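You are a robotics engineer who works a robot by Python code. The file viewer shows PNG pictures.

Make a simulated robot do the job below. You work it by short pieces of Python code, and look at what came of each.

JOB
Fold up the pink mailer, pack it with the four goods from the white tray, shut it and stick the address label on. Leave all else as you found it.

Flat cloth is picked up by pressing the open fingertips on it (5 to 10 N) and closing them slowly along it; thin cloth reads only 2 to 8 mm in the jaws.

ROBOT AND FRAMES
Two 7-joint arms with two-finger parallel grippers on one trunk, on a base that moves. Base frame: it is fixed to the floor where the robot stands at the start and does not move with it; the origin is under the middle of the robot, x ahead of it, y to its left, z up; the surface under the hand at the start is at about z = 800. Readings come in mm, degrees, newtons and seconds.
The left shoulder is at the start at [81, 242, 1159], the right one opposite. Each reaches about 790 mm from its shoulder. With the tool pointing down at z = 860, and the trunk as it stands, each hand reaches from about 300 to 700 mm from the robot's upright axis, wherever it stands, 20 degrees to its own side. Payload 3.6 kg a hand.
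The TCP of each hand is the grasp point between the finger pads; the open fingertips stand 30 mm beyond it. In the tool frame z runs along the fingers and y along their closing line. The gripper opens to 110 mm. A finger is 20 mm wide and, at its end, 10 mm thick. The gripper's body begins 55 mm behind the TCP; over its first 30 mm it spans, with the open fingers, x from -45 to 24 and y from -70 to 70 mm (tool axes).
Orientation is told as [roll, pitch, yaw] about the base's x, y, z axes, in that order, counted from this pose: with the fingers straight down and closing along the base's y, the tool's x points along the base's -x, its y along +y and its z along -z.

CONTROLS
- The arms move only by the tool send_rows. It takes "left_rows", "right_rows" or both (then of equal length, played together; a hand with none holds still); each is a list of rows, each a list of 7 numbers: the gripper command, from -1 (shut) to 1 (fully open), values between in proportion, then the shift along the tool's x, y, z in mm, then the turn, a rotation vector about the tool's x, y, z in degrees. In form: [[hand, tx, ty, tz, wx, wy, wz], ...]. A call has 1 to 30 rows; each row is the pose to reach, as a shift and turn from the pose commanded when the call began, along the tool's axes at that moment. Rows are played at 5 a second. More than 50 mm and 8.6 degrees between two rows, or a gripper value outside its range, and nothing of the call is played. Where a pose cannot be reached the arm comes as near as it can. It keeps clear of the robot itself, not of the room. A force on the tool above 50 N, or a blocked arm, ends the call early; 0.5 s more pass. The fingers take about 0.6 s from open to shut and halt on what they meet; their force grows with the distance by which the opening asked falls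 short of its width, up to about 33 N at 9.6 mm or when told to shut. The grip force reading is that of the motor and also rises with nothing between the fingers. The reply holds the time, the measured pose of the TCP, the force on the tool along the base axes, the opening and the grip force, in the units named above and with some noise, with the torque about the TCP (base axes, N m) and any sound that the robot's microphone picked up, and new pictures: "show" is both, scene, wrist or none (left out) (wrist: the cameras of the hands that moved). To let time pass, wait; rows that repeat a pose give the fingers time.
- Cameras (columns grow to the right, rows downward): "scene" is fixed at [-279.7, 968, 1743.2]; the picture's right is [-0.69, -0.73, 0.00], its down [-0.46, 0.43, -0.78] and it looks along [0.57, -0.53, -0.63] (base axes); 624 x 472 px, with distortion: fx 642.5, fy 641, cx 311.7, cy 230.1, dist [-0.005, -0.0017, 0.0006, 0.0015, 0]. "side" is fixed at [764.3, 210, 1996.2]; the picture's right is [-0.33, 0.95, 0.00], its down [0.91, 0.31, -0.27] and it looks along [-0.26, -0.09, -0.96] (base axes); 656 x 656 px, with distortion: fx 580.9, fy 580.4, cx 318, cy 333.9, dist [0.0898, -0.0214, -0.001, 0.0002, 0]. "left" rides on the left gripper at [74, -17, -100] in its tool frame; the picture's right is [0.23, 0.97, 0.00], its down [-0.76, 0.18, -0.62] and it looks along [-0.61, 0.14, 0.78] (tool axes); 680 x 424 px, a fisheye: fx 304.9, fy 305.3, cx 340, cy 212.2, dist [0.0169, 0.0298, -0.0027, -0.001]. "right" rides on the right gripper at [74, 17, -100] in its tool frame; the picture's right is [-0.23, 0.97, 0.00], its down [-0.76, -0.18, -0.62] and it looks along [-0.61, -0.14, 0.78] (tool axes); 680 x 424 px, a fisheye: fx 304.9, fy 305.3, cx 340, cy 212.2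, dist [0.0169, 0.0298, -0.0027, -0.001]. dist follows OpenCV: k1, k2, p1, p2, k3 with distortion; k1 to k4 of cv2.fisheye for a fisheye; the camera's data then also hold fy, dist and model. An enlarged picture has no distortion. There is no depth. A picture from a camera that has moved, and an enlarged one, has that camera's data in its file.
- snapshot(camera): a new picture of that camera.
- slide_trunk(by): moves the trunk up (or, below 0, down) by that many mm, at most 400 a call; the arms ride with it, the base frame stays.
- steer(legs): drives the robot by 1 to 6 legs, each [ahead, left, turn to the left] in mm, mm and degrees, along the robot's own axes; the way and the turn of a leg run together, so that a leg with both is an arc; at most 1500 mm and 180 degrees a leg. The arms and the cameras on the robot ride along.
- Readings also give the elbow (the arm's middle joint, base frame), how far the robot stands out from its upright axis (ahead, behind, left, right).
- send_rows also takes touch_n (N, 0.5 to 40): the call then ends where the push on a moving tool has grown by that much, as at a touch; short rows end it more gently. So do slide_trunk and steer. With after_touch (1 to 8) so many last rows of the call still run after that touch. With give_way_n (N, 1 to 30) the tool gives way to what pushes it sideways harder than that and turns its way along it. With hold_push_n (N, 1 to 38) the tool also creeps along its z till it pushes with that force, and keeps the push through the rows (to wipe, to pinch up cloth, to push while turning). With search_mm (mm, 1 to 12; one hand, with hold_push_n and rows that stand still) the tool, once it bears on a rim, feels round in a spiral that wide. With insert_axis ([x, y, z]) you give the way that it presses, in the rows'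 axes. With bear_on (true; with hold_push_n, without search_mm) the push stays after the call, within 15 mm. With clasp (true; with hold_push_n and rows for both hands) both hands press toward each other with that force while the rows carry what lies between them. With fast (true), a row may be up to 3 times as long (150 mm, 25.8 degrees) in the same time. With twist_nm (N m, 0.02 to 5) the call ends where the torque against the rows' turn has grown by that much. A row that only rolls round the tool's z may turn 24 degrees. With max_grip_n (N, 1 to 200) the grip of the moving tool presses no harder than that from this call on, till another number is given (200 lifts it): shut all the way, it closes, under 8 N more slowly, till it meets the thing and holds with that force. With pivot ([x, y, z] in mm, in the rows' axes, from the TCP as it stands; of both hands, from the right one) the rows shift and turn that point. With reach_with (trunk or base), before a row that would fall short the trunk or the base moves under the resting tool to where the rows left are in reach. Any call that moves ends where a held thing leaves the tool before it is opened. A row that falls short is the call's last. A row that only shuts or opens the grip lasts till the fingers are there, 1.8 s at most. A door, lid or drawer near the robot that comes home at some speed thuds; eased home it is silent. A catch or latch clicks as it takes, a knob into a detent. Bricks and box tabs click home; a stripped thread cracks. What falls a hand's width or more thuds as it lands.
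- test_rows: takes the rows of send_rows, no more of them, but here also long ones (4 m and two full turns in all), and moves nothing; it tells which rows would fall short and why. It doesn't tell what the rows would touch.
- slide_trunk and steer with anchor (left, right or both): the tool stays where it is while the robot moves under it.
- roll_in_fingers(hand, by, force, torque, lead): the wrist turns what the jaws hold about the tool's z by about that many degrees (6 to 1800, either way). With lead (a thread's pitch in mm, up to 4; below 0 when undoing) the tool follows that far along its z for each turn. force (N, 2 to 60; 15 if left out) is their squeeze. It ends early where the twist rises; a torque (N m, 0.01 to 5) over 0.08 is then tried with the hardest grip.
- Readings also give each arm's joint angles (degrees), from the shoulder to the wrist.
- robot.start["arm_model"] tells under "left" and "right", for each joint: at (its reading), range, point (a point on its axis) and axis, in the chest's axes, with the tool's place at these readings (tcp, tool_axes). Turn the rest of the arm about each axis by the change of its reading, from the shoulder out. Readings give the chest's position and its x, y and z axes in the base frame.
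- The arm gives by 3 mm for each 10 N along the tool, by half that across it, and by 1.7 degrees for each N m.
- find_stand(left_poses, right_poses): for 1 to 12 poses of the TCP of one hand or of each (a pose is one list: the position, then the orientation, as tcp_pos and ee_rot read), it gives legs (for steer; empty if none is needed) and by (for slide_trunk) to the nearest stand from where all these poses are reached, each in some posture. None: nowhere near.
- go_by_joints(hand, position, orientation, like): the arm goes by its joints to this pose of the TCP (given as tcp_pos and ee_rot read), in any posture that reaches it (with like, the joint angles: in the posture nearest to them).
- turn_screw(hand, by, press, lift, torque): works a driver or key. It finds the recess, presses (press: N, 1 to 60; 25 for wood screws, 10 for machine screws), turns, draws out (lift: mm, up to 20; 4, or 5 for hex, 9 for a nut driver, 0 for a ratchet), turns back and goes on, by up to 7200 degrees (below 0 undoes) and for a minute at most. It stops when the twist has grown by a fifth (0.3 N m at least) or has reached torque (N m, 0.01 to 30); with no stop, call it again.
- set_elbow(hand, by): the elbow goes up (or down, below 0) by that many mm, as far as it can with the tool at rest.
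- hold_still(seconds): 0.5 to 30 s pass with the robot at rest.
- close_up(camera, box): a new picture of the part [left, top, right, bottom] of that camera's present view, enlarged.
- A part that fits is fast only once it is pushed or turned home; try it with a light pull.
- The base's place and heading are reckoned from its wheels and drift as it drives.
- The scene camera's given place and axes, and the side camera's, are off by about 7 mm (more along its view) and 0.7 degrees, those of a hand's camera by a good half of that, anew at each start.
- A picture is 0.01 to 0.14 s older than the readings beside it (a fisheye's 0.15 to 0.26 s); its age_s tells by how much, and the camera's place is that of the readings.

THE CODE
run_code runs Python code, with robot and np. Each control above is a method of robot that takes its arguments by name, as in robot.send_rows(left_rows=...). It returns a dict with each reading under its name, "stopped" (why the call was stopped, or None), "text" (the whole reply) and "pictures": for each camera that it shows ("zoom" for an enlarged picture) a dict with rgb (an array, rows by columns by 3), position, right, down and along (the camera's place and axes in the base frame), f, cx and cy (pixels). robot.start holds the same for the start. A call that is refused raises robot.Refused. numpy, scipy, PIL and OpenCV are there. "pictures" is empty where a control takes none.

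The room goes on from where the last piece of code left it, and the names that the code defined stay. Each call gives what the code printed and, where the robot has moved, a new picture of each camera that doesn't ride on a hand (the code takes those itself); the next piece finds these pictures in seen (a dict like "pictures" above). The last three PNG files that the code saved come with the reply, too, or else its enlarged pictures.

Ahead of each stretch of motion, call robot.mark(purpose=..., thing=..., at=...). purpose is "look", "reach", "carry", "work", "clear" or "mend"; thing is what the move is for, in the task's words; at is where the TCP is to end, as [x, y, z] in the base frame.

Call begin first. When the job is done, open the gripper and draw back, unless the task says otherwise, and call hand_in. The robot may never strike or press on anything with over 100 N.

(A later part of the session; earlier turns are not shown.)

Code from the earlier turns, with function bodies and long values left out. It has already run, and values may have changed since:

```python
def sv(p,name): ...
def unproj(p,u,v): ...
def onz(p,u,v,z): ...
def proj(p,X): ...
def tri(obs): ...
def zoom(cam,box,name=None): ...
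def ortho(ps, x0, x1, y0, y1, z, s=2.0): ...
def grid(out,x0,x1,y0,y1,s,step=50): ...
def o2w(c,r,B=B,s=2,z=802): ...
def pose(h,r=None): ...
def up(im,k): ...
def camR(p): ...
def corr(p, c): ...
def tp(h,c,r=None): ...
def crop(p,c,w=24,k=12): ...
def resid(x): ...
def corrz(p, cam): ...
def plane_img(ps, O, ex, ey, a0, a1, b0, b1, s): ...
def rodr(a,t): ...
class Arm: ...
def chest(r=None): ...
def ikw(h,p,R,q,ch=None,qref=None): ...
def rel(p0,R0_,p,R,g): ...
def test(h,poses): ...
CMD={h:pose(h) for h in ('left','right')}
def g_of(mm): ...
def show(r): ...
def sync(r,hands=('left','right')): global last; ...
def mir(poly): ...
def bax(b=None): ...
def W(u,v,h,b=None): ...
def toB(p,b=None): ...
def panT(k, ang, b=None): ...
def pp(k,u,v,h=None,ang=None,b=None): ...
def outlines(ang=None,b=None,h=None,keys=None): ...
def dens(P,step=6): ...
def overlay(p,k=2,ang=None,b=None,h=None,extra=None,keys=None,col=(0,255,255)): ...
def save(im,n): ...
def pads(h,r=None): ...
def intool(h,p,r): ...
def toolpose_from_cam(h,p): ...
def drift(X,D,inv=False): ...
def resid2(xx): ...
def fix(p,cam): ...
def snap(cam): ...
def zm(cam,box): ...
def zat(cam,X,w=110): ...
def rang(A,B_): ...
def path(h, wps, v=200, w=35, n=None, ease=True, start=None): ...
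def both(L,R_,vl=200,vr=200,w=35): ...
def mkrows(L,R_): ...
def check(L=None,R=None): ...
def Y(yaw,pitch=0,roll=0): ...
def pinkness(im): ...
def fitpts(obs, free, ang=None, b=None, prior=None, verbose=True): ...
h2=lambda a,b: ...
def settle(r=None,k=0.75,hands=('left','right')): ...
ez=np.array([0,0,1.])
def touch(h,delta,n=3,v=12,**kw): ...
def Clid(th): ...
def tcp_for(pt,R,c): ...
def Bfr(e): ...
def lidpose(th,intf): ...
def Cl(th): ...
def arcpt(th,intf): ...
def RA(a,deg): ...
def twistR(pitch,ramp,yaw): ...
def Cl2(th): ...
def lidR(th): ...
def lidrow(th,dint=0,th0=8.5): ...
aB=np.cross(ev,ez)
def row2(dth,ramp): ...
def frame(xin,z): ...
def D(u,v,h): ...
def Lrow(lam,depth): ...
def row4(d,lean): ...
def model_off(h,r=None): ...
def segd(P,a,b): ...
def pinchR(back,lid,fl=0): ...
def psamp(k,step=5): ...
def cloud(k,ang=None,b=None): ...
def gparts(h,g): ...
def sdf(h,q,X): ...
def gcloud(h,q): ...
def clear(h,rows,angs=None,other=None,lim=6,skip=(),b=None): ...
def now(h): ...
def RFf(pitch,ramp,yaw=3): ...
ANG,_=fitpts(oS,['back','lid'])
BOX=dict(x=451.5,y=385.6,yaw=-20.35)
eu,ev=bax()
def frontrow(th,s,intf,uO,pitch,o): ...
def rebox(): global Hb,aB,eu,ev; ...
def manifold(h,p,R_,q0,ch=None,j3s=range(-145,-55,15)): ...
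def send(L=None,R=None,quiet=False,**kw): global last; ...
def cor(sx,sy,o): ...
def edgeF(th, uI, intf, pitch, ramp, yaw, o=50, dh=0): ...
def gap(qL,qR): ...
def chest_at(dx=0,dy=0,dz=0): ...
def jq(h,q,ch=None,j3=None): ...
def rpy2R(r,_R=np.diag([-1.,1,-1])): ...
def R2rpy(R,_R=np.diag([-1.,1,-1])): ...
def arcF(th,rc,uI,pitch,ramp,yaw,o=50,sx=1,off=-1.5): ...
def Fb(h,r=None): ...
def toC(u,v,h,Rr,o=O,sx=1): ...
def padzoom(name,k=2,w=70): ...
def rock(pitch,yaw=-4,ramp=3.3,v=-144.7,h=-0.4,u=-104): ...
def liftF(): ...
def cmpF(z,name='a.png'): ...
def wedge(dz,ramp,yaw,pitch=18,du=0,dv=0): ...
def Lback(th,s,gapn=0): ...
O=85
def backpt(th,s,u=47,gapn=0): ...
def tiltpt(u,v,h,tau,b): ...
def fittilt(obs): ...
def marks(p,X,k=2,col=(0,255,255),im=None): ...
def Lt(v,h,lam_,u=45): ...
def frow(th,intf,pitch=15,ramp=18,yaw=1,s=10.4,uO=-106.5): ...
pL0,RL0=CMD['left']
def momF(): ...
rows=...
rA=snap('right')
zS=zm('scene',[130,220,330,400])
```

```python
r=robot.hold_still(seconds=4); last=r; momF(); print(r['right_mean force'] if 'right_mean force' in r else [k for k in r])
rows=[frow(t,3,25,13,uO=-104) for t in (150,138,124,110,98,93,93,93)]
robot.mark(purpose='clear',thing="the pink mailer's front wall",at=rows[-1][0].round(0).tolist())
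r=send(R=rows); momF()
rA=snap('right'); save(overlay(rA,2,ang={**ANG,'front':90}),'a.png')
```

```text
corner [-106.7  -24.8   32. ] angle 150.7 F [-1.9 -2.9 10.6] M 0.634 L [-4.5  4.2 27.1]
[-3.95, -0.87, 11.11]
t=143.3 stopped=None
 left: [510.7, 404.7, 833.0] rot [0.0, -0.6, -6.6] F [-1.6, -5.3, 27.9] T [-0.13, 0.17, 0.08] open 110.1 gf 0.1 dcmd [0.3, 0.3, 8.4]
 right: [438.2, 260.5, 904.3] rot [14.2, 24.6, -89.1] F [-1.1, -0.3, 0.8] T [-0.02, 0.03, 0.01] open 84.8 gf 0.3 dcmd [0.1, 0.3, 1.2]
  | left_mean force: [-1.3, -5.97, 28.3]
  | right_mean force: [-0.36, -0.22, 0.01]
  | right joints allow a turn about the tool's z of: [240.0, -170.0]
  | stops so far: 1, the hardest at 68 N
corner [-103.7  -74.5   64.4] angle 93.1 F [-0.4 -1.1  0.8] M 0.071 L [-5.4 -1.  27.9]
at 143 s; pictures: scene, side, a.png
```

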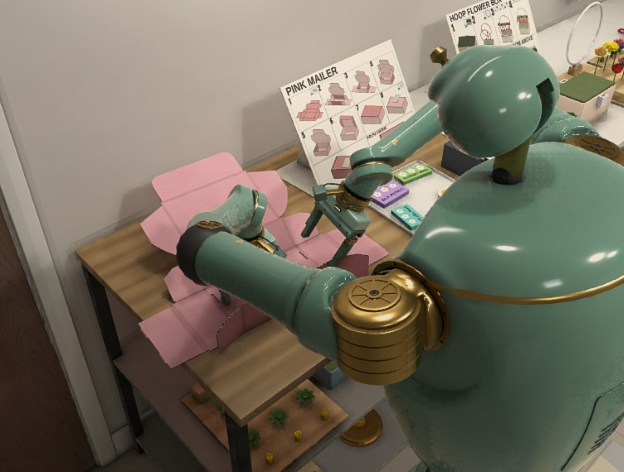

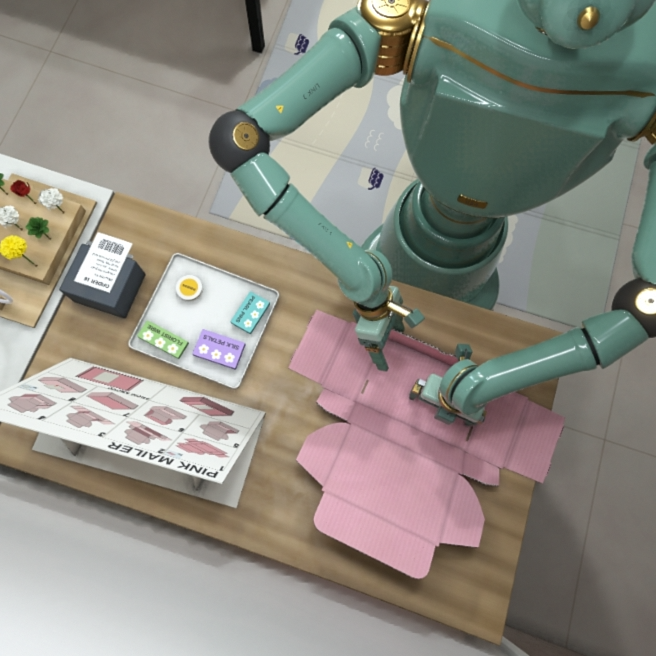

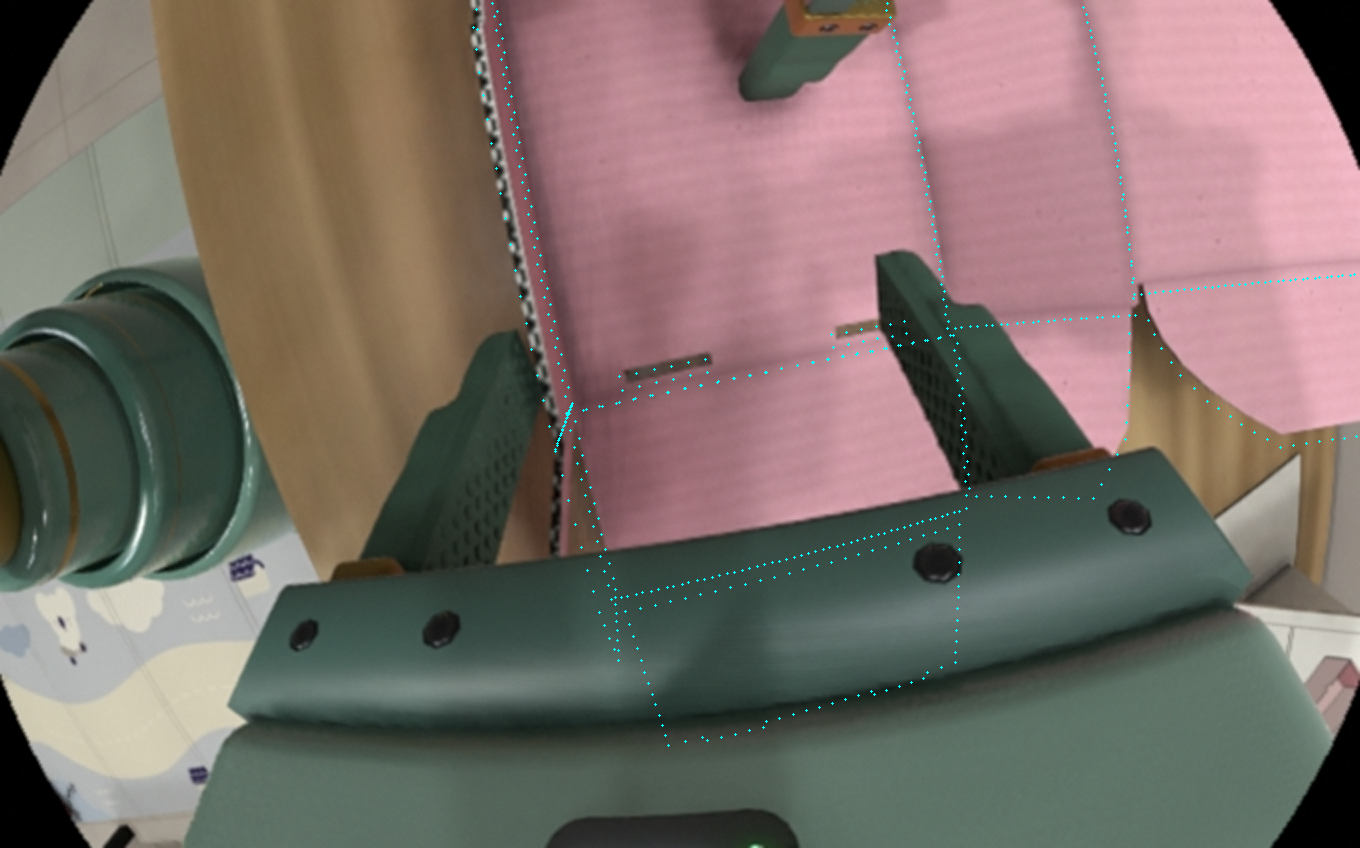

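```python
settle(hands=('right',))
pr,Rr=CMD['right']
rows=path('right',[(pr+D(-4,-16,3),Rr)],n=3)
robot.mark(purpose='clear',thing="the pink mailer's front wall",at=rows[-1][0].round(0).tolist())
r=send(R=rows,quiet=True); momF()
import time
def frontang(name=None):
    z=zm('scene',[190,280,290,370]); 
    if name: save(overlay(z,2,ang={**ANG,'front':85,'efL':-15}),name)
    return z
zS=frontang('a.png'); print(zS.get('age_s'))
r=robot.hold_still(seconds=5); last=r; momF(); print(r['clock'],r['right_mean force'])
zS2=frontang('b.png'); rA=snap('right'); save(overlay(rA,2,ang={**ANG,'front':85,'efR':-15}),'c.png')
```

```text
corner [-108.6  -89.3   66.6] angle 80.1 F [-0.  -0.3 -0.5] M 0.026 L [-5.9 -1.5 28.1]
0.023
corner [-108.7  -89.4   66.9] angle 80.1 F [0.1 0.2 0.2] M -0.016 L [-6.  -1.7 28.9]
149.3 [0.02, 0.03, -0.12]
at 149 s; pictures: scene, side, a.png, b.png, c.png
```

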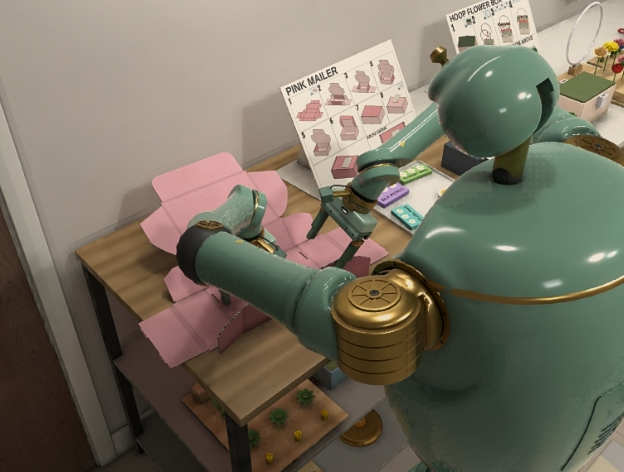

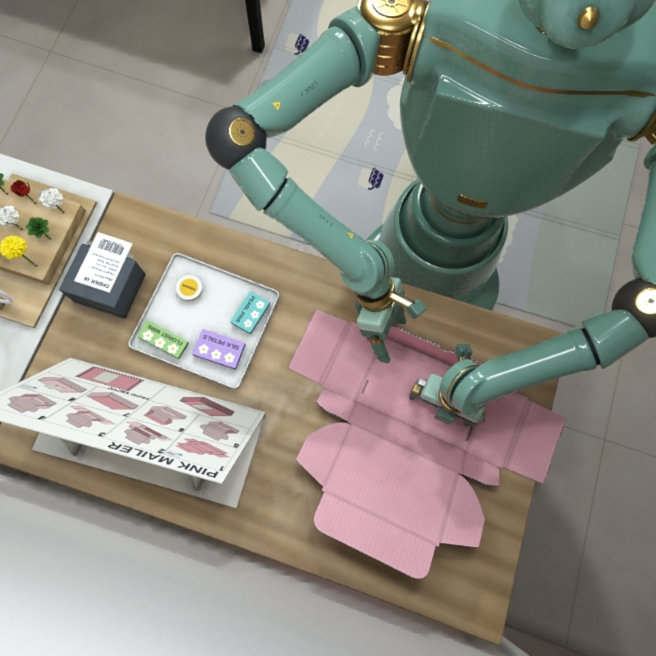

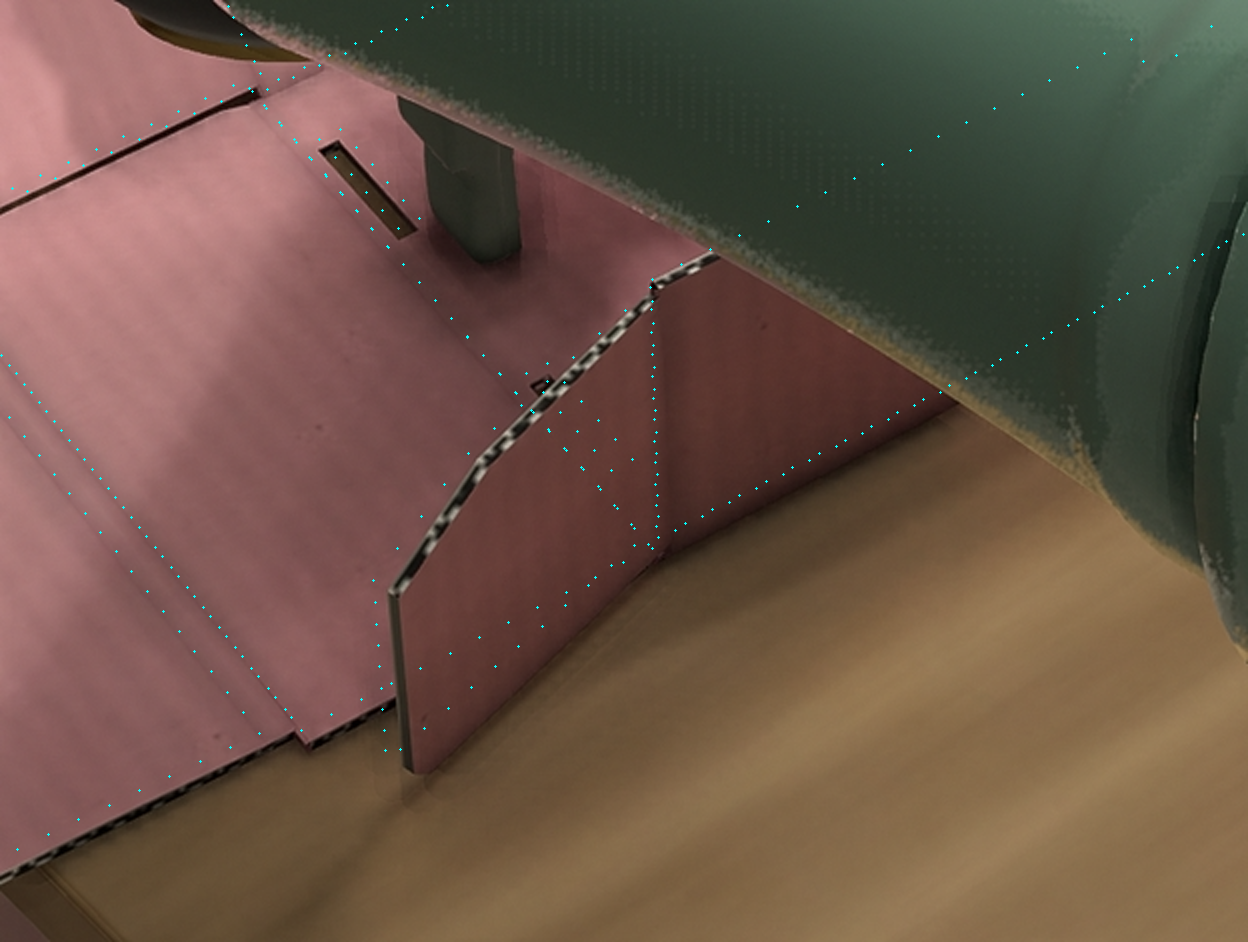

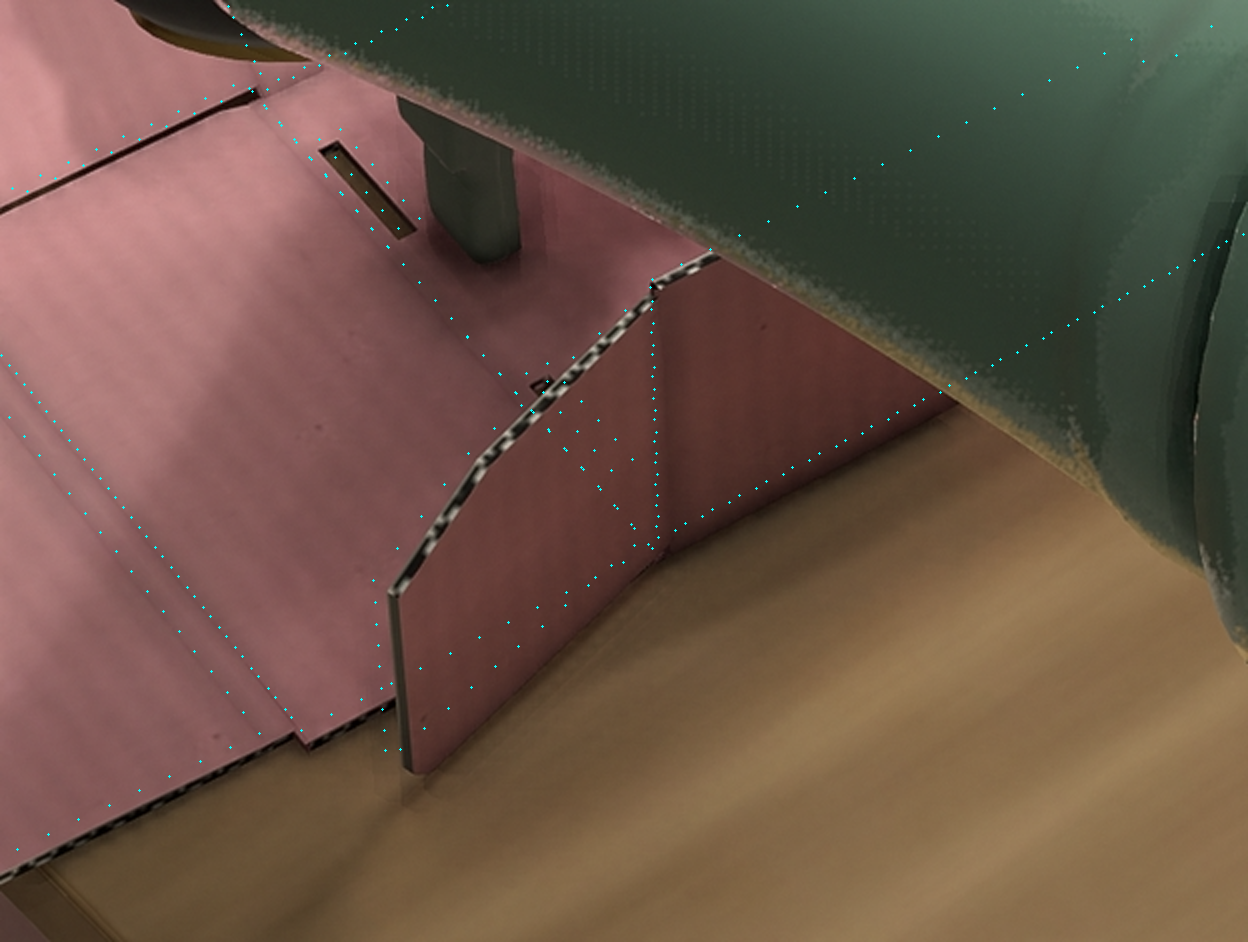

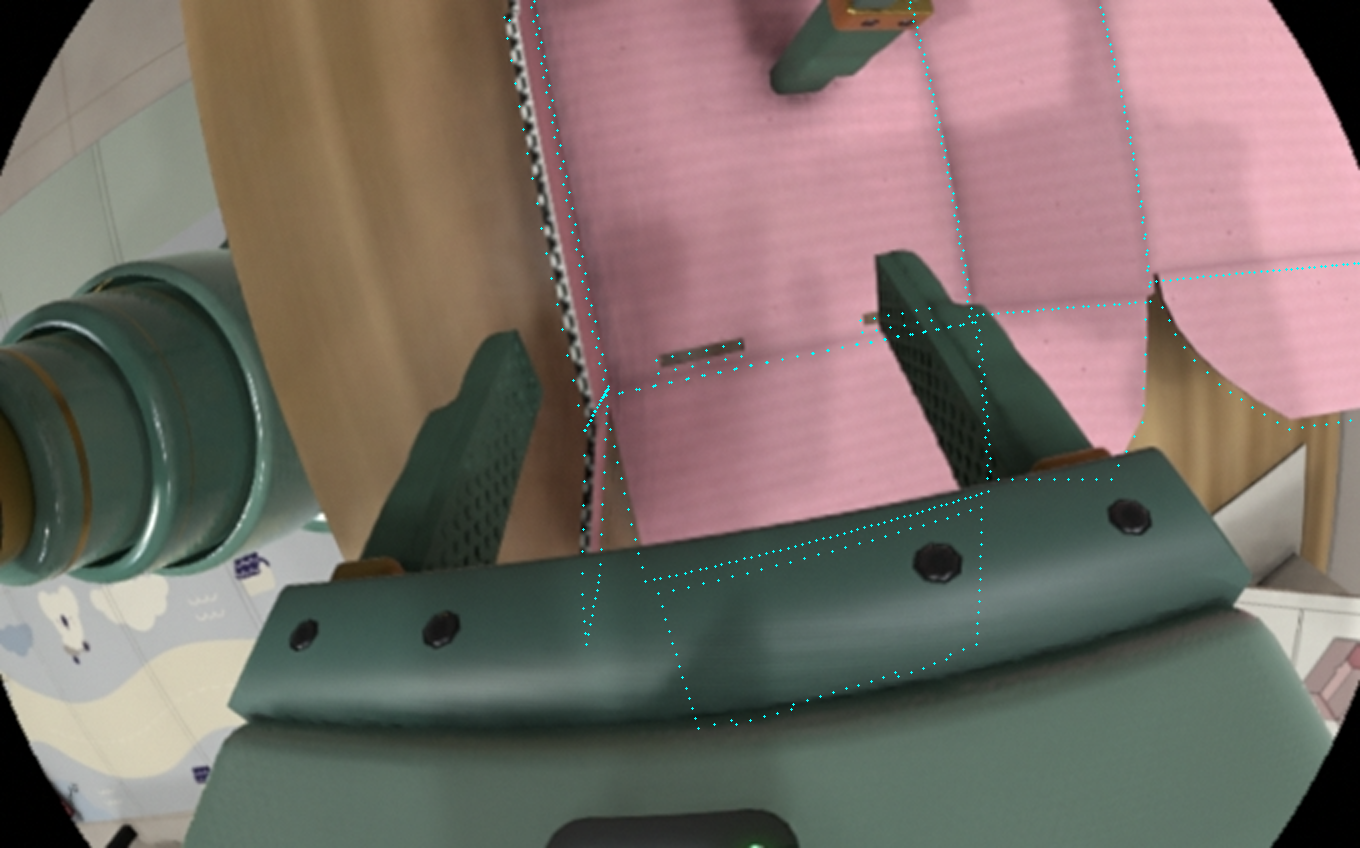

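```python
z1=zm('side',[280,280,480,480]); save(overlay(z1,2,ang={**ANG,'front':86,'efR':-19,'efL':-19}),'a.png')
ANG.update(front=86,efL=-19,efR=-19)
def earframe(wall,side,th,ph):
    # hinge origin, hinge axis (up the wall), radial way along the ear, tangent (way of folding)
    sv_=1 if wall=='back' else -1; su=1 if side=='L' else -1; t=np.radians(th); p=np.radians(ph)
    a=sv_*ev*np.cos(t)+ez*np.sin(t); n=-sv_*ev*np.sin(t)+ez*np.cos(t)
    return W(su*117.5,sv_*76.3,1.5),a,su*eu*np.cos(p)+n*np.sin(p),-su*eu*np.sin(p)+n*np.cos(p)
def earpose(wall,side,th,ph,rt,st,lean,o,back=0,xin=1):
    # pushing pad on the ear's outer face; finger leans outward in the ear's plane
    o_,a,e,t=earframe(wall,side,th,ph); l=np.radians(lean)
    R_=frame(-xin*e,-(a*np.cos(l)+e*np.sin(l)))
    tip=o_+e*rt+a*st+t*(max(o,2.5)/2-1.5-back)
    return (tip-30*R_[:,2],R_,g_of(o))
for lean in (25,32):
  for ph,o in [(0,110),(10,80),(20,45),(30,2),(45,2),(60,2),(75,2),(90,2)]:
    q=earpose('back','R',86,ph,26,8,lean,o); a={**ANG,'back':86,'lid':-12,'ebR':ph}
    d={k:sdf('right',q,cloud(k,a)) for k in ('lid','flR','back','front','efR')}
    print(lean,ph,o,{k:(min(v,key=v.get),round(min(v.values())-1.5)) for k,v in d.items() if min(v.values())<16},gap(now('left')[0],q)[1],jq('right',q,chest_at(0,0,-110))[0],jq('right',q)[0][3:5])
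```

```text
25 0 110 {'flR': ('palm', 7)} 95 [ 115.   36. -120.   92.  -75.   57.  -57.] [ 74. -70.]
25 10 80 {'flR': ('palm', 5)} 90 [ 115.   35. -120.   93.  -79.   53.  -42.] [ 75. -75.]
25 20 45 {'lid': ('cam', -2), 'flR': ('cam', -2)} 91 [ 115.   34. -120.   93.  -84.   51.  -27.] [ 75. -80.]
25 30 2 {'lid': ('cam', -1), 'flR': ('cam', -14)} 98 [ 115.   34. -120.   93.  -90.   50.  -14.] [ 75. -86.]
25 45 2 {'lid': ('cam', 1), 'flR': ('cam', -11)} 80 [ 116.   33. -120.   98. -104.   52.   14.] [  81. -104.]
25 60 2 {'lid': ('cam', 2), 'flR': ('cam', -8)} 63 [ 116.   30. -120.  101. -116.   57.   38.] [  85. -119.]
25 75 2 {'lid': ('cam', 5), 'flR': ('cam', -5)} 47 [ 117.   26. -120.  101. -122.   65.   56.] [  85. -127.]
25 90 2 {'lid': ('cam', 9), 'flR': ('cam', 2)} 35 [ 117.   20. -120.   99. -124.   72.   70.] [  82. -130.]
32 0 110 {} 114 [ 113.   39. -120.   93.  -67.   51.  -63.] [ 74. -60.]
32 10 80 {} 97 [ 113.   39. -120.   95.  -74.   46.  -45.] [ 76. -65.]
32 20 45 {'flR': ('cam', 4)} 92 [ 114.   38. -120.   96.  -82.   42.  -27.] [ 78. -74.]
32 30 2 {'flR': ('cam', -7)} 107 [ 114.   38. -120.   97.  -91.   41.  -10.] [ 78. -84.]
32 45 2 {'flR': ('cam', -2)} 87 [ 114.   37. -120.  103. -113.   45.   24.] [  86. -114.]
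32 60 2 {'flR': ('cam', 2)} 68 [ 115.   33. -120.  107. -128.   54.   49.] [  90. -133.]
32 75 2 {'flR': ('cam', 11)} 50 [ 116.   28. -120.  107. -135.   65.   66.] [  91. -142.]
32 90 2 {} 35 [ 116.   21. -120.  104. -136.   75.   78.] [  87. -144.]
at 149 s; pictures: a.png
```

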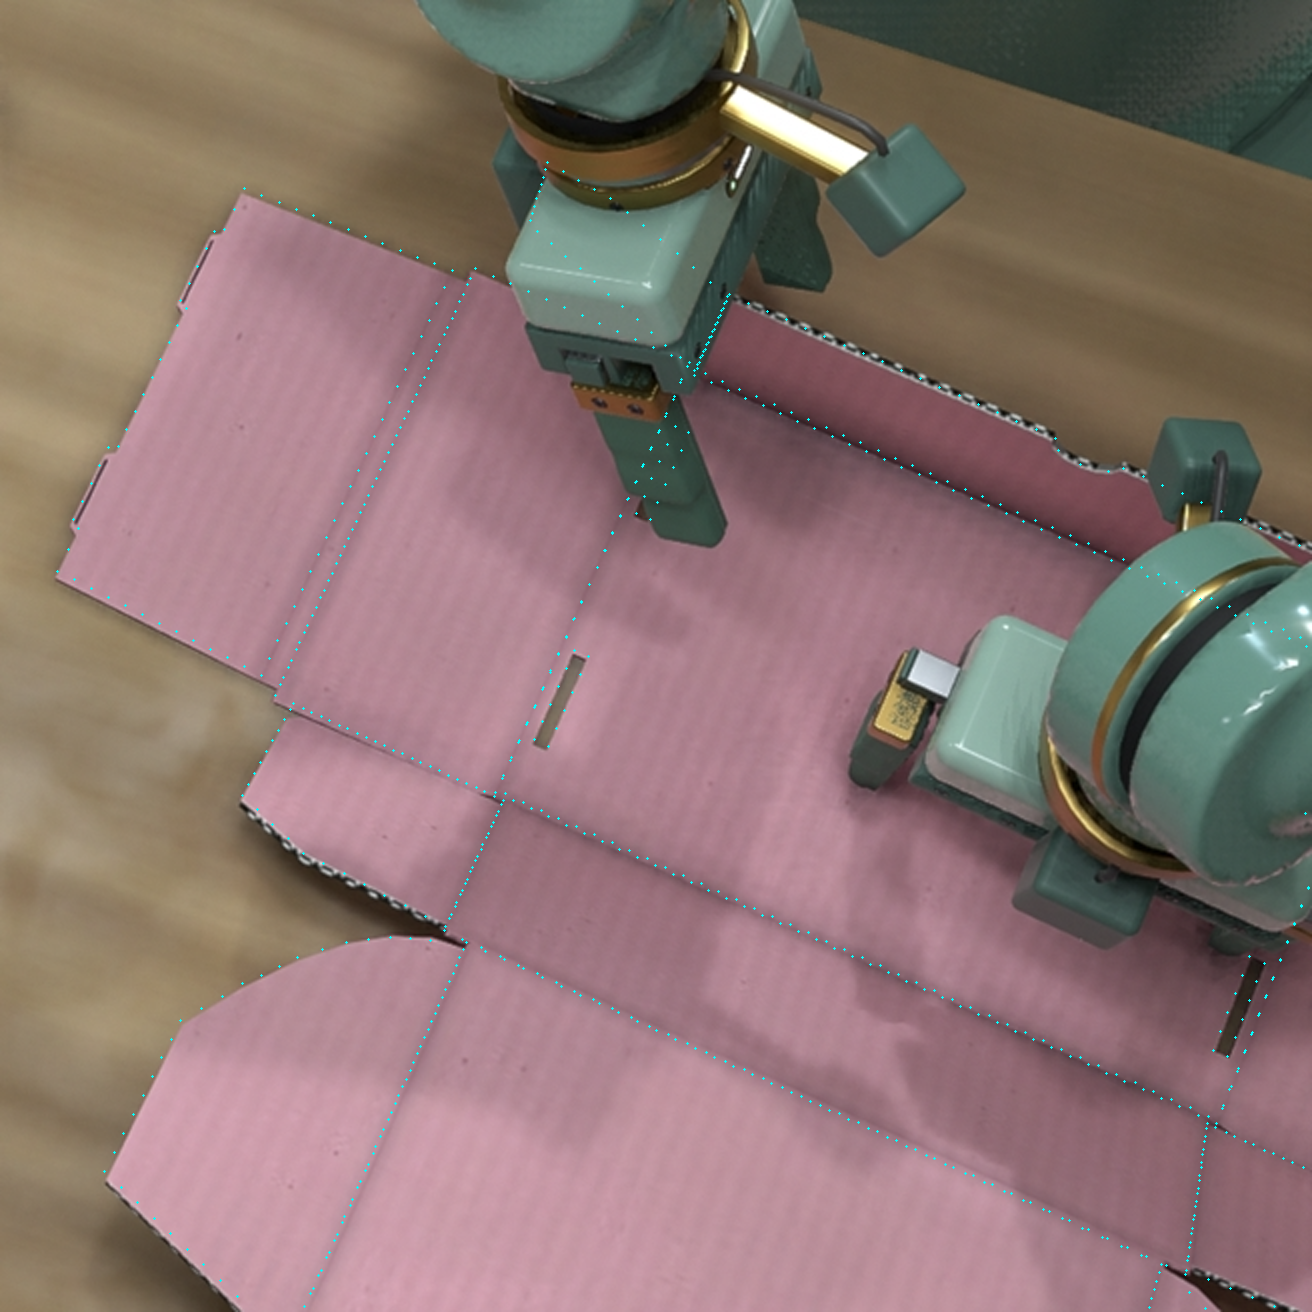

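```python
obsF=[(z1,h2(560,702),'base',(-113.9,40.3,2)),(z1,h2(1239,1006),'base',(113.9,40.3,2)),(z1,h2(242,194),'inR',(-275.3,-70.4,3)),(z1,h2(57,578),'inR',(-275.3,70.4,3)),(z1,h2(241,801),'ebR',(-189.5,133.2,3)),(z1,h2(181,1024),'flR',(-175.5,217,3)),(z1,h2(106,1181),'flR',(-175.5,271,3)),(z1,h2(1052,436),'front',(-11,-151.3,1.5))]
a_,b_=fitpts(obsF,['x','y','yaw','back','lid','front']); BOX.update(b_); ANG.update(back=a_['back'],lid=a_['lid']); rebox()
robot.mark(purpose='reach',thing="the pink mailer's back ears (trunk lower for reach)",at=pose('right')[0].round(0).tolist())
cl=CMD['left']; r=robot.slide_trunk(by=-100,anchor='both',touch_n=14); sync(r,('right',)); show(r); print(r['chest position'],r['left_joint angles'],r['right_joint angles'])
print(toB(pads('right')).round(1),toB(pads('left')).round(1))
```

```text
{'x': 490.3, 'y': 362.5, 'yaw': -6.0, 'back': 44.0, 'lid': -18.4, 'front': 86.6} res mm [0.1 0.2 0.5 0.5 0.4 0.9 0.4 0.6]
t=156.0 stopped=None
 left: [509.2, 405.2, 832.9] rot [0.1, -1.1, -7.2] F [7.4, 1.4, 27.5] T [-0.07, 0.0, -0.03] open 109.6 gf 0.1 dcmd [-1.2, 0.8, 8.3]
 right: [423.3, 257.6, 907.9] rot [14.3, 24.4, -89.2] F [0.2, -0.5, -0.1] T [-0.01, -0.04, -0.02] open 84.7 gf 0.2 dcmd [0.0, 0.0, 0.0]
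  | stops so far: 1, the hardest at 68 N
[41.8, 335.7, 1097.6] [107.7, 17.8, -106.9, 85.0, -112.6, 87.7, -146.5] [124.1, 39.9, -115.3, 125.5, -113.8, 53.6, -12.4]
[[ -89.4   -9.5   94.9]
 [-106.6   -7.4   87. ]
 [ -90.6  -92.    75.8]
 [-107.8  -89.9   68. ]] [[ 99.4   6.5   2.8]
 [ 99.   25.5   3.2]
 [-10.2   4.3   2.6]
 [-10.5  23.3   3. ]]
at 156 s; pictures: scene, side
```

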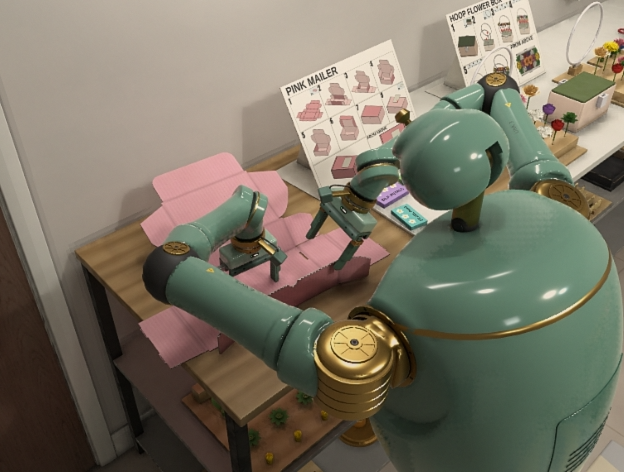

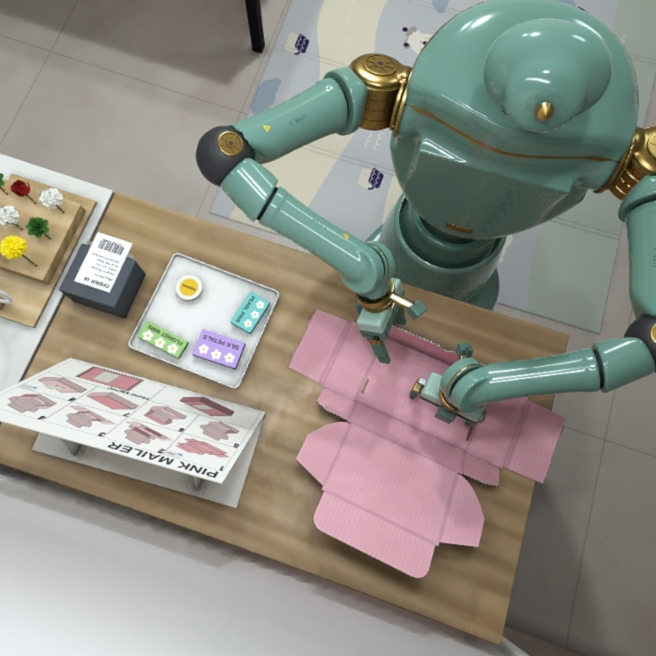

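```python
LEAN=32
def pushB(vpad,htip,ramp=0,o=110):
    l=np.radians(LEAN); R_=RA(aB,ramp)@frame(eu,eu*np.sin(l)-ez*np.cos(l))
    P=W(-117.5-12-(htip-9.5)*np.tan(l),vpad,htip)
    return (tcp_for(P,R_,(0,o/2,30)),R_,g_of(o))
pr,Rr=CMD['right']
P2=pushB(133,72); P3=pushB(135,30)
R=path('right',[(pr+D(-4,2,20),RFf(26,10,1)),((pr+P2[0])/2+ez*22,RFf(30,4,0),1.0),P2,P3],v=170,w=35)
clear('right',R,other=now('left'),lim=7); print(len(R),check(None,R))
robot.mark(purpose='reach',thing="right ear of the pink mailer's back wall",at=P3[0].round(0).tolist())
r=send(R=R[:-2]); settle(hands=('right',)); print(toB(pads('right')).round(1))
rA=snap('right'); save(overlay(rA,2),'a.png')
```

```text
6 ebR:tip+=7 flR:fin+=6
7 ebR:tip+=6 flR:fin+=3
8 every row is in reach
t=158.4 stopped=None
 left: [509.2, 405.2, 832.9] rot [0.1, -1.1, -7.2] F [7.6, 1.7, 26.8] T [-0.03, 0.02, -0.05] open 109.6 gf 0.1 dcmd [-1.2, 0.8, 8.3]
 right: [547.5, 170.3, 893.4] rot [0.0, 31.8, -96.0] F [0.1, -0.4, 0.6] T [0.0, 0.0, 0.03] open 109.9 gf 0.0 dcmd [-2.0, -1.2, -0.3]
  | right joints allow a turn about the tool's z of: [260.0, -100.0]
  | stops so far: 1, the hardest at 68 N
[[-161.3  132.    72.9]
 [-177.4  132.    62.9]
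 [-161.3   22.1   72.9]
 [-177.5   22.1   62.9]]
at 158 s; pictures: scene, side, a.png
```

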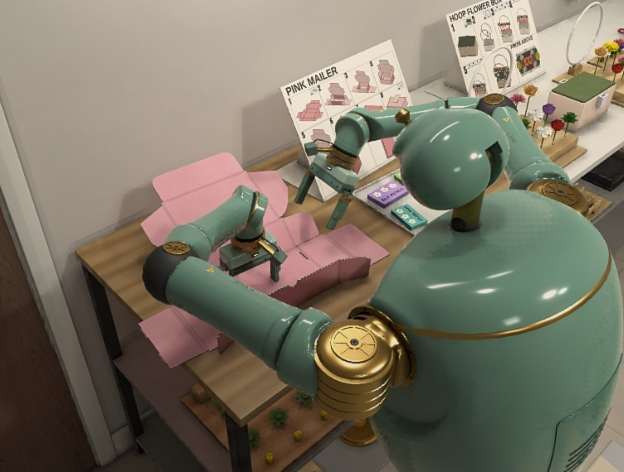

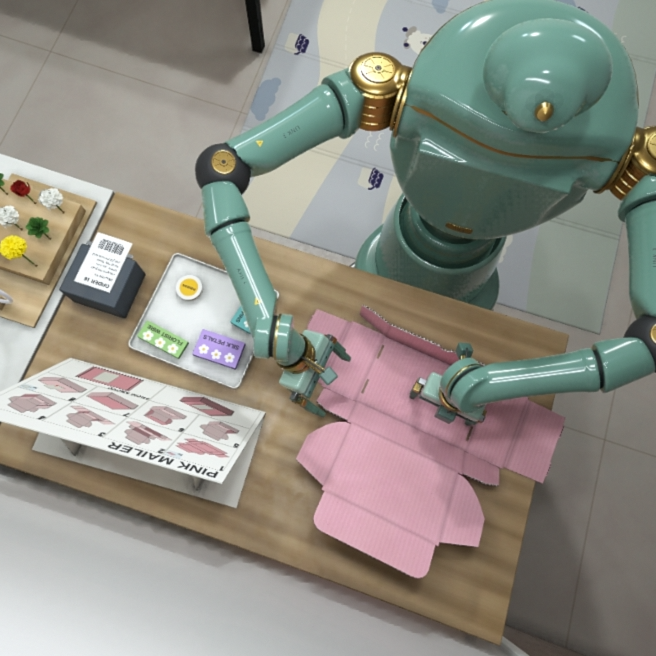

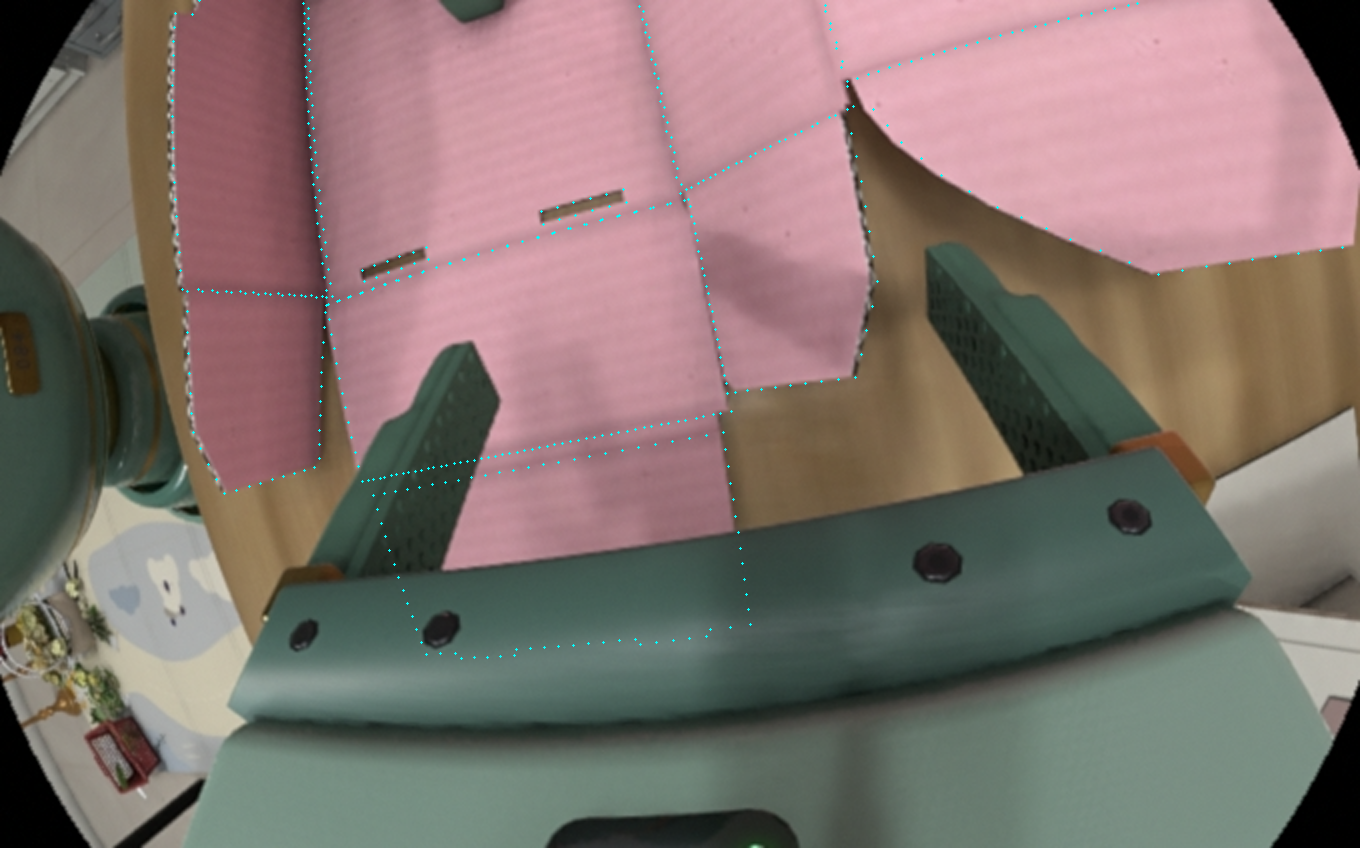

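```python
def pushB(vpad,htip,ramp=0,o=110,rt=14):
    l=np.radians(LEAN); R_=RA(aB,ramp)@frame(eu,eu*np.sin(l)-ez*np.cos(l))
    P=W(-117.5-rt-(htip-9.5)*np.tan(l),vpad,htip)
    return (tcp_for(P,R_,(0,o/2,30)),R_,g_of(o))
wps=[pushB(134,36),pushB(126,29),pushB(105,32,-2),pushB(84,30,-4),earpose('back','R',86,3,20,18,LEAN,108),earpose('back','R',86,12,26,12,LEAN,84),earpose('back','R',86,20,31,10,LEAN,60)]
R=path('right',wps,v=75,w=30)
for q,th in zip(wps[:4],(44,48,64,81)): clear('right',[q],{**ANG,'back':th,'lid':-15},skip=('ebR',),lim=4)
print(len(R),check(None,R))
robot.mark(purpose='work',thing="raise the pink mailer's back wall by its right ear",at=R[-1][0].round(0).tolist())
r=send(R=R); print(toB(pads('right')).round(1),Fb('right'))
aa={**ANG,'back':82,'lid':-15,'ebR':25}
rA=snap('right'); save(overlay(rA,2,aa),'a.png')
zS=zm('scene',[130,110,390,380]); save(overlay(zS,2,aa),'b.png')
```

```text
11 every row is in reach
t=160.9 stopped=None
 left: [508.7, 405.1, 832.9] rot [0.0, -1.0, -7.3] F [6.0, 2.2, 26.6] T [-0.01, 0.06, -0.07] open 109.6 gf 0.0 dcmd [-1.7, 0.7, 8.3]
 right: [509.7, 207.8, 838.5] rot [-4.5, 30.7, -118.3] F [0.3, 0.8, -0.7] T [-0.02, 0.01, 0.03] open 60.1 gf 0.5 dcmd [-0.5, 0.0, -1.3]
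  | right joints allow a turn about the tool's z of: [200.0, -140.0]
  | stops so far: 1, the hardest at 68 N
[[-139.5   70.4   15.6]
 [-154.6   64.2    5.9]
 [-119.    14.1   19.7]
 [-134.2    7.9   10. ]] [ 0.8  0.2 -0.7]
at 161 s; pictures: scene, side, a.png, b.png
```

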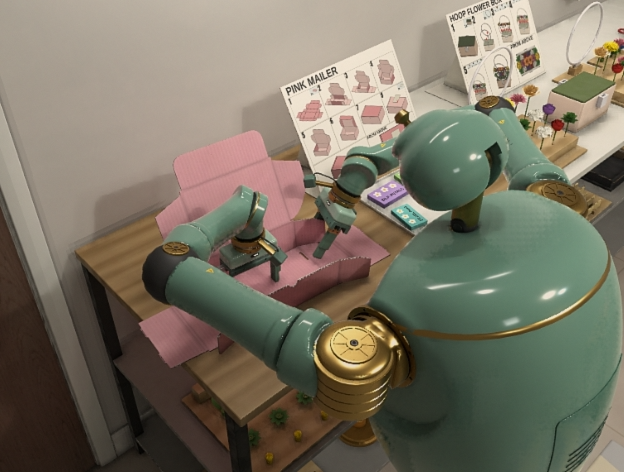

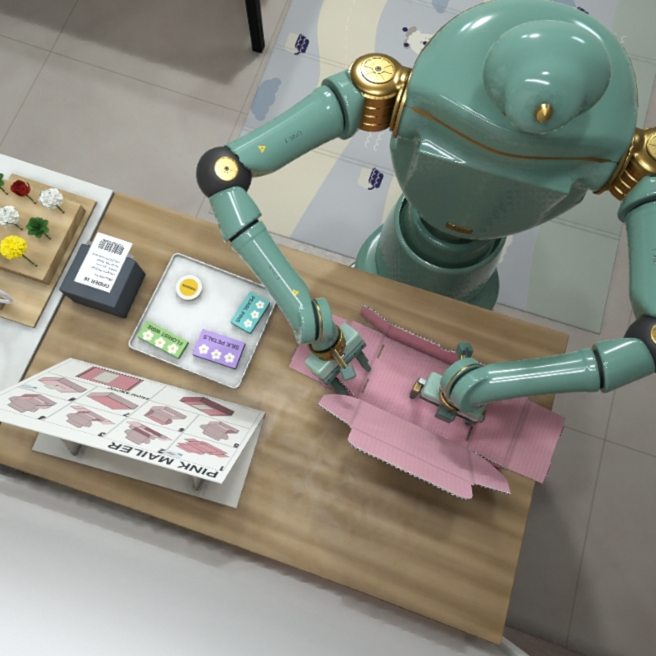

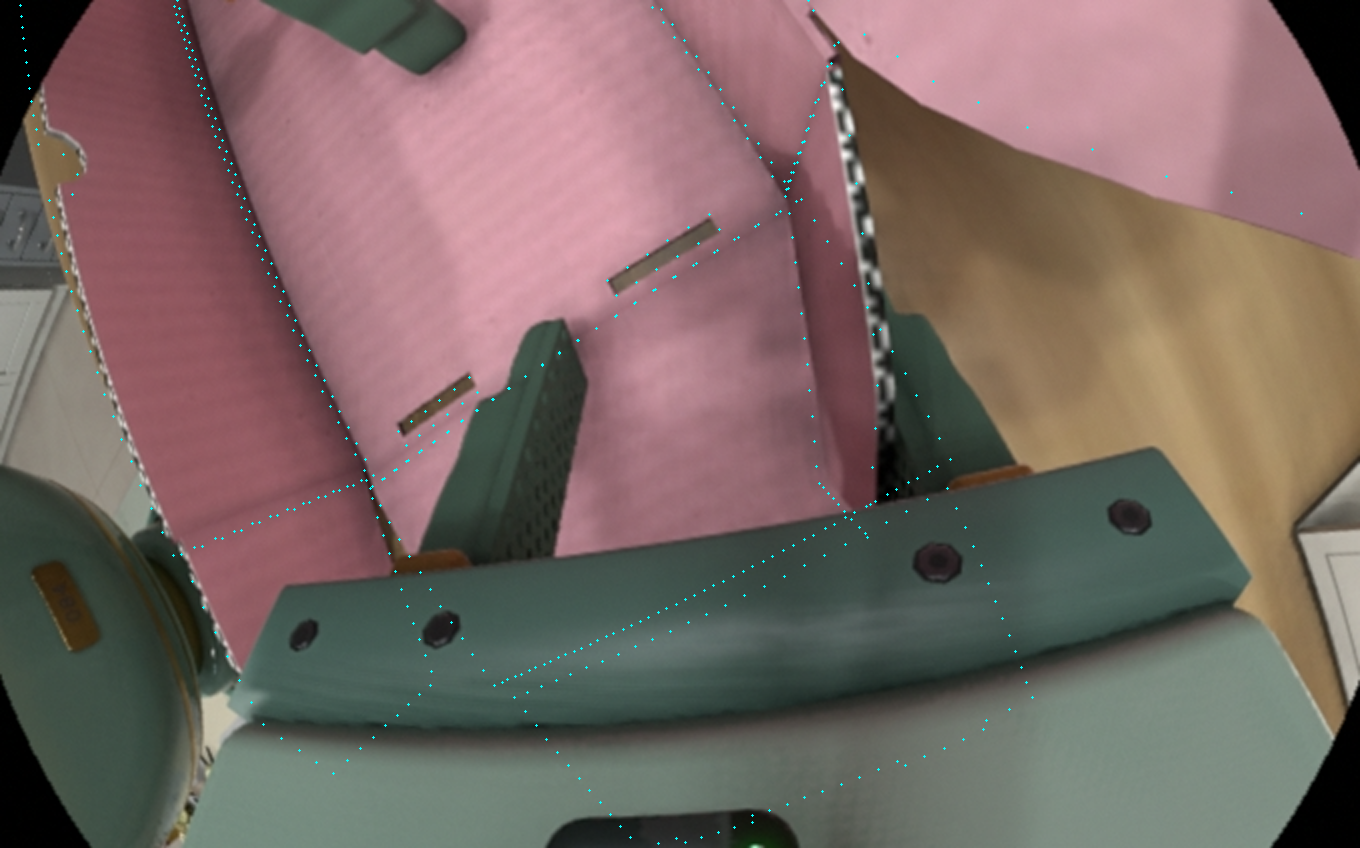

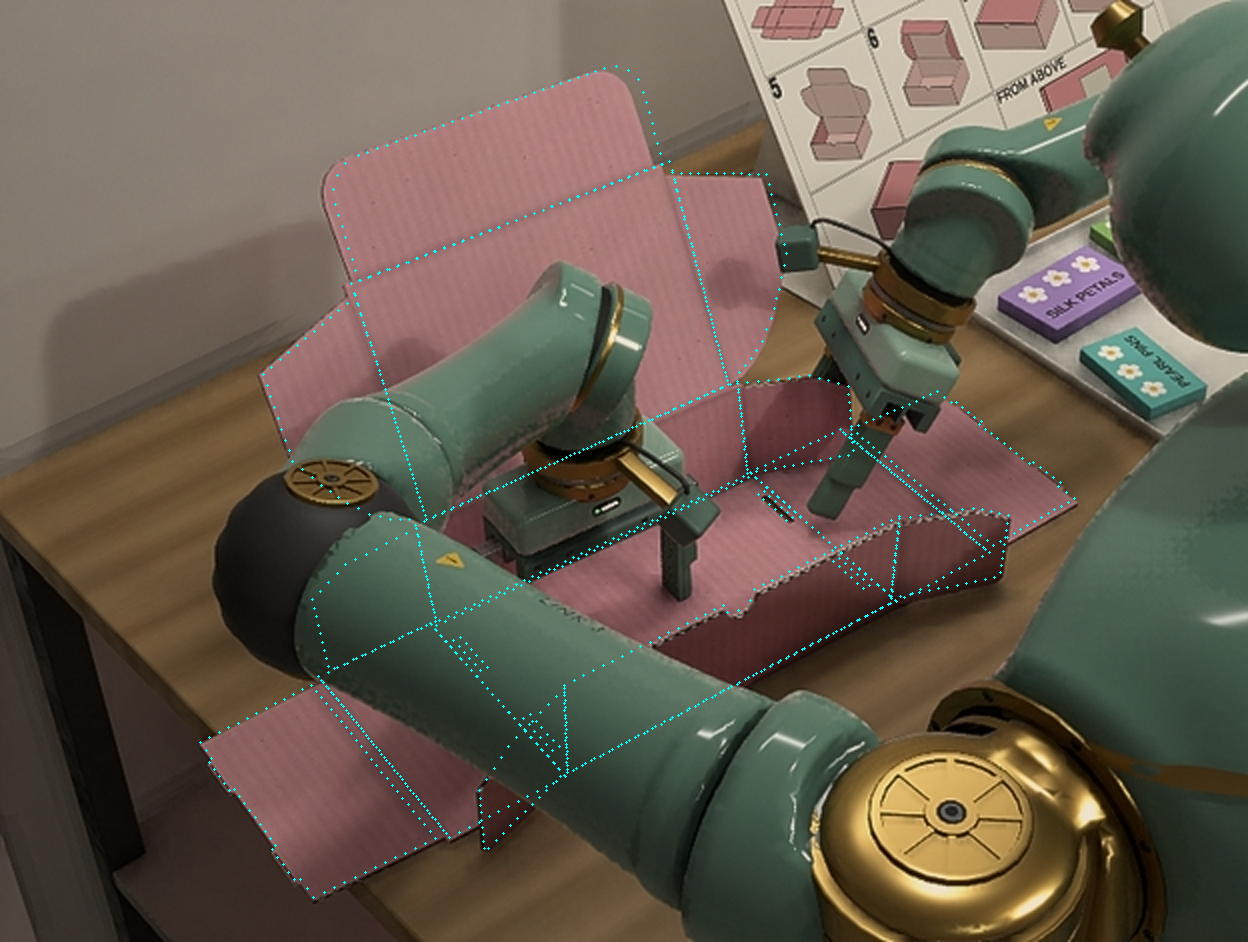

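```python
ANG.update(back=84,lid=-17,ebR=25)
def ep(ph,o,th=86,rt=34,st=11):
    q=earpose('back','R',th,ph,rt,st,LEAN,max(o,2.5)); return (q[0],q[1],g_of(o) if o>0 else -1.0)
R=[ep(24,42,rt=32.5),ep(28,22),ep(31,8),ep(33,0),ep(34,0),ep(36,0)]+[ep(p,0,st=10) for p in (42,49.5,57,64.5,72,79.5,86,90)]
for q,p in zip(R,(26,29,31,33,34,36,42,49.5,57,64.5,72,79.5,86,90)): clear('right',[q],{**ANG,'back':86,'ebR':p},skip=('ebR',),lim=2)
print(check(None,R))
robot.mark(purpose='work',thing="turn in the right back ear of the pink mailer",at=R[-1][0].round(0).tolist())
r=send(R=R); print(toB(pads('right')).round(1),Fb('right'))
aa={**ANG,'back':86,'lid':-16,'ebR':90}
rA=snap('right'); save(overlay(rA,2,aa),'a.png')
zS=zm('scene',[130,110,390,380]); save(overlay(zS,2,aa),'b.png')
z1=zm('side',[330,300,570,540]); save(overlay(z1,2,aa),'c.png')
```

```text
every row is in reach
t=164.1 stopped=None
 left: [508.9, 404.7, 832.9] rot [0.0, -1.1, -6.7] F [6.6, -0.6, 25.8] T [0.01, 0.06, 0.21] open 109.6 gf 0.0 dcmd [-1.5, 0.3, 8.3]
 right: [505.9, 244.2, 839.4] rot [0.0, 27.3, 174.0] F [-3.9, 3.3, 0.1] T [0.04, 0.32, 0.18] open 2.2 gf 33.2 dcmd [-0.9, 1.8, -0.9]
  | right joints allow a turn about the tool's z of: [120.0, -270.0]
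  | stops so far: 1, the hardest at 68 N
[[-117.1   50.1   17.1]
 [-117.2   33.2    8.4]
 [-114.9   50.1   17.1]
 [-115.    33.2    8.4]] [ 2.9 -4.2  0.1]
at 164 s; pictures: scene, side, a.png, b.png, c.png
```

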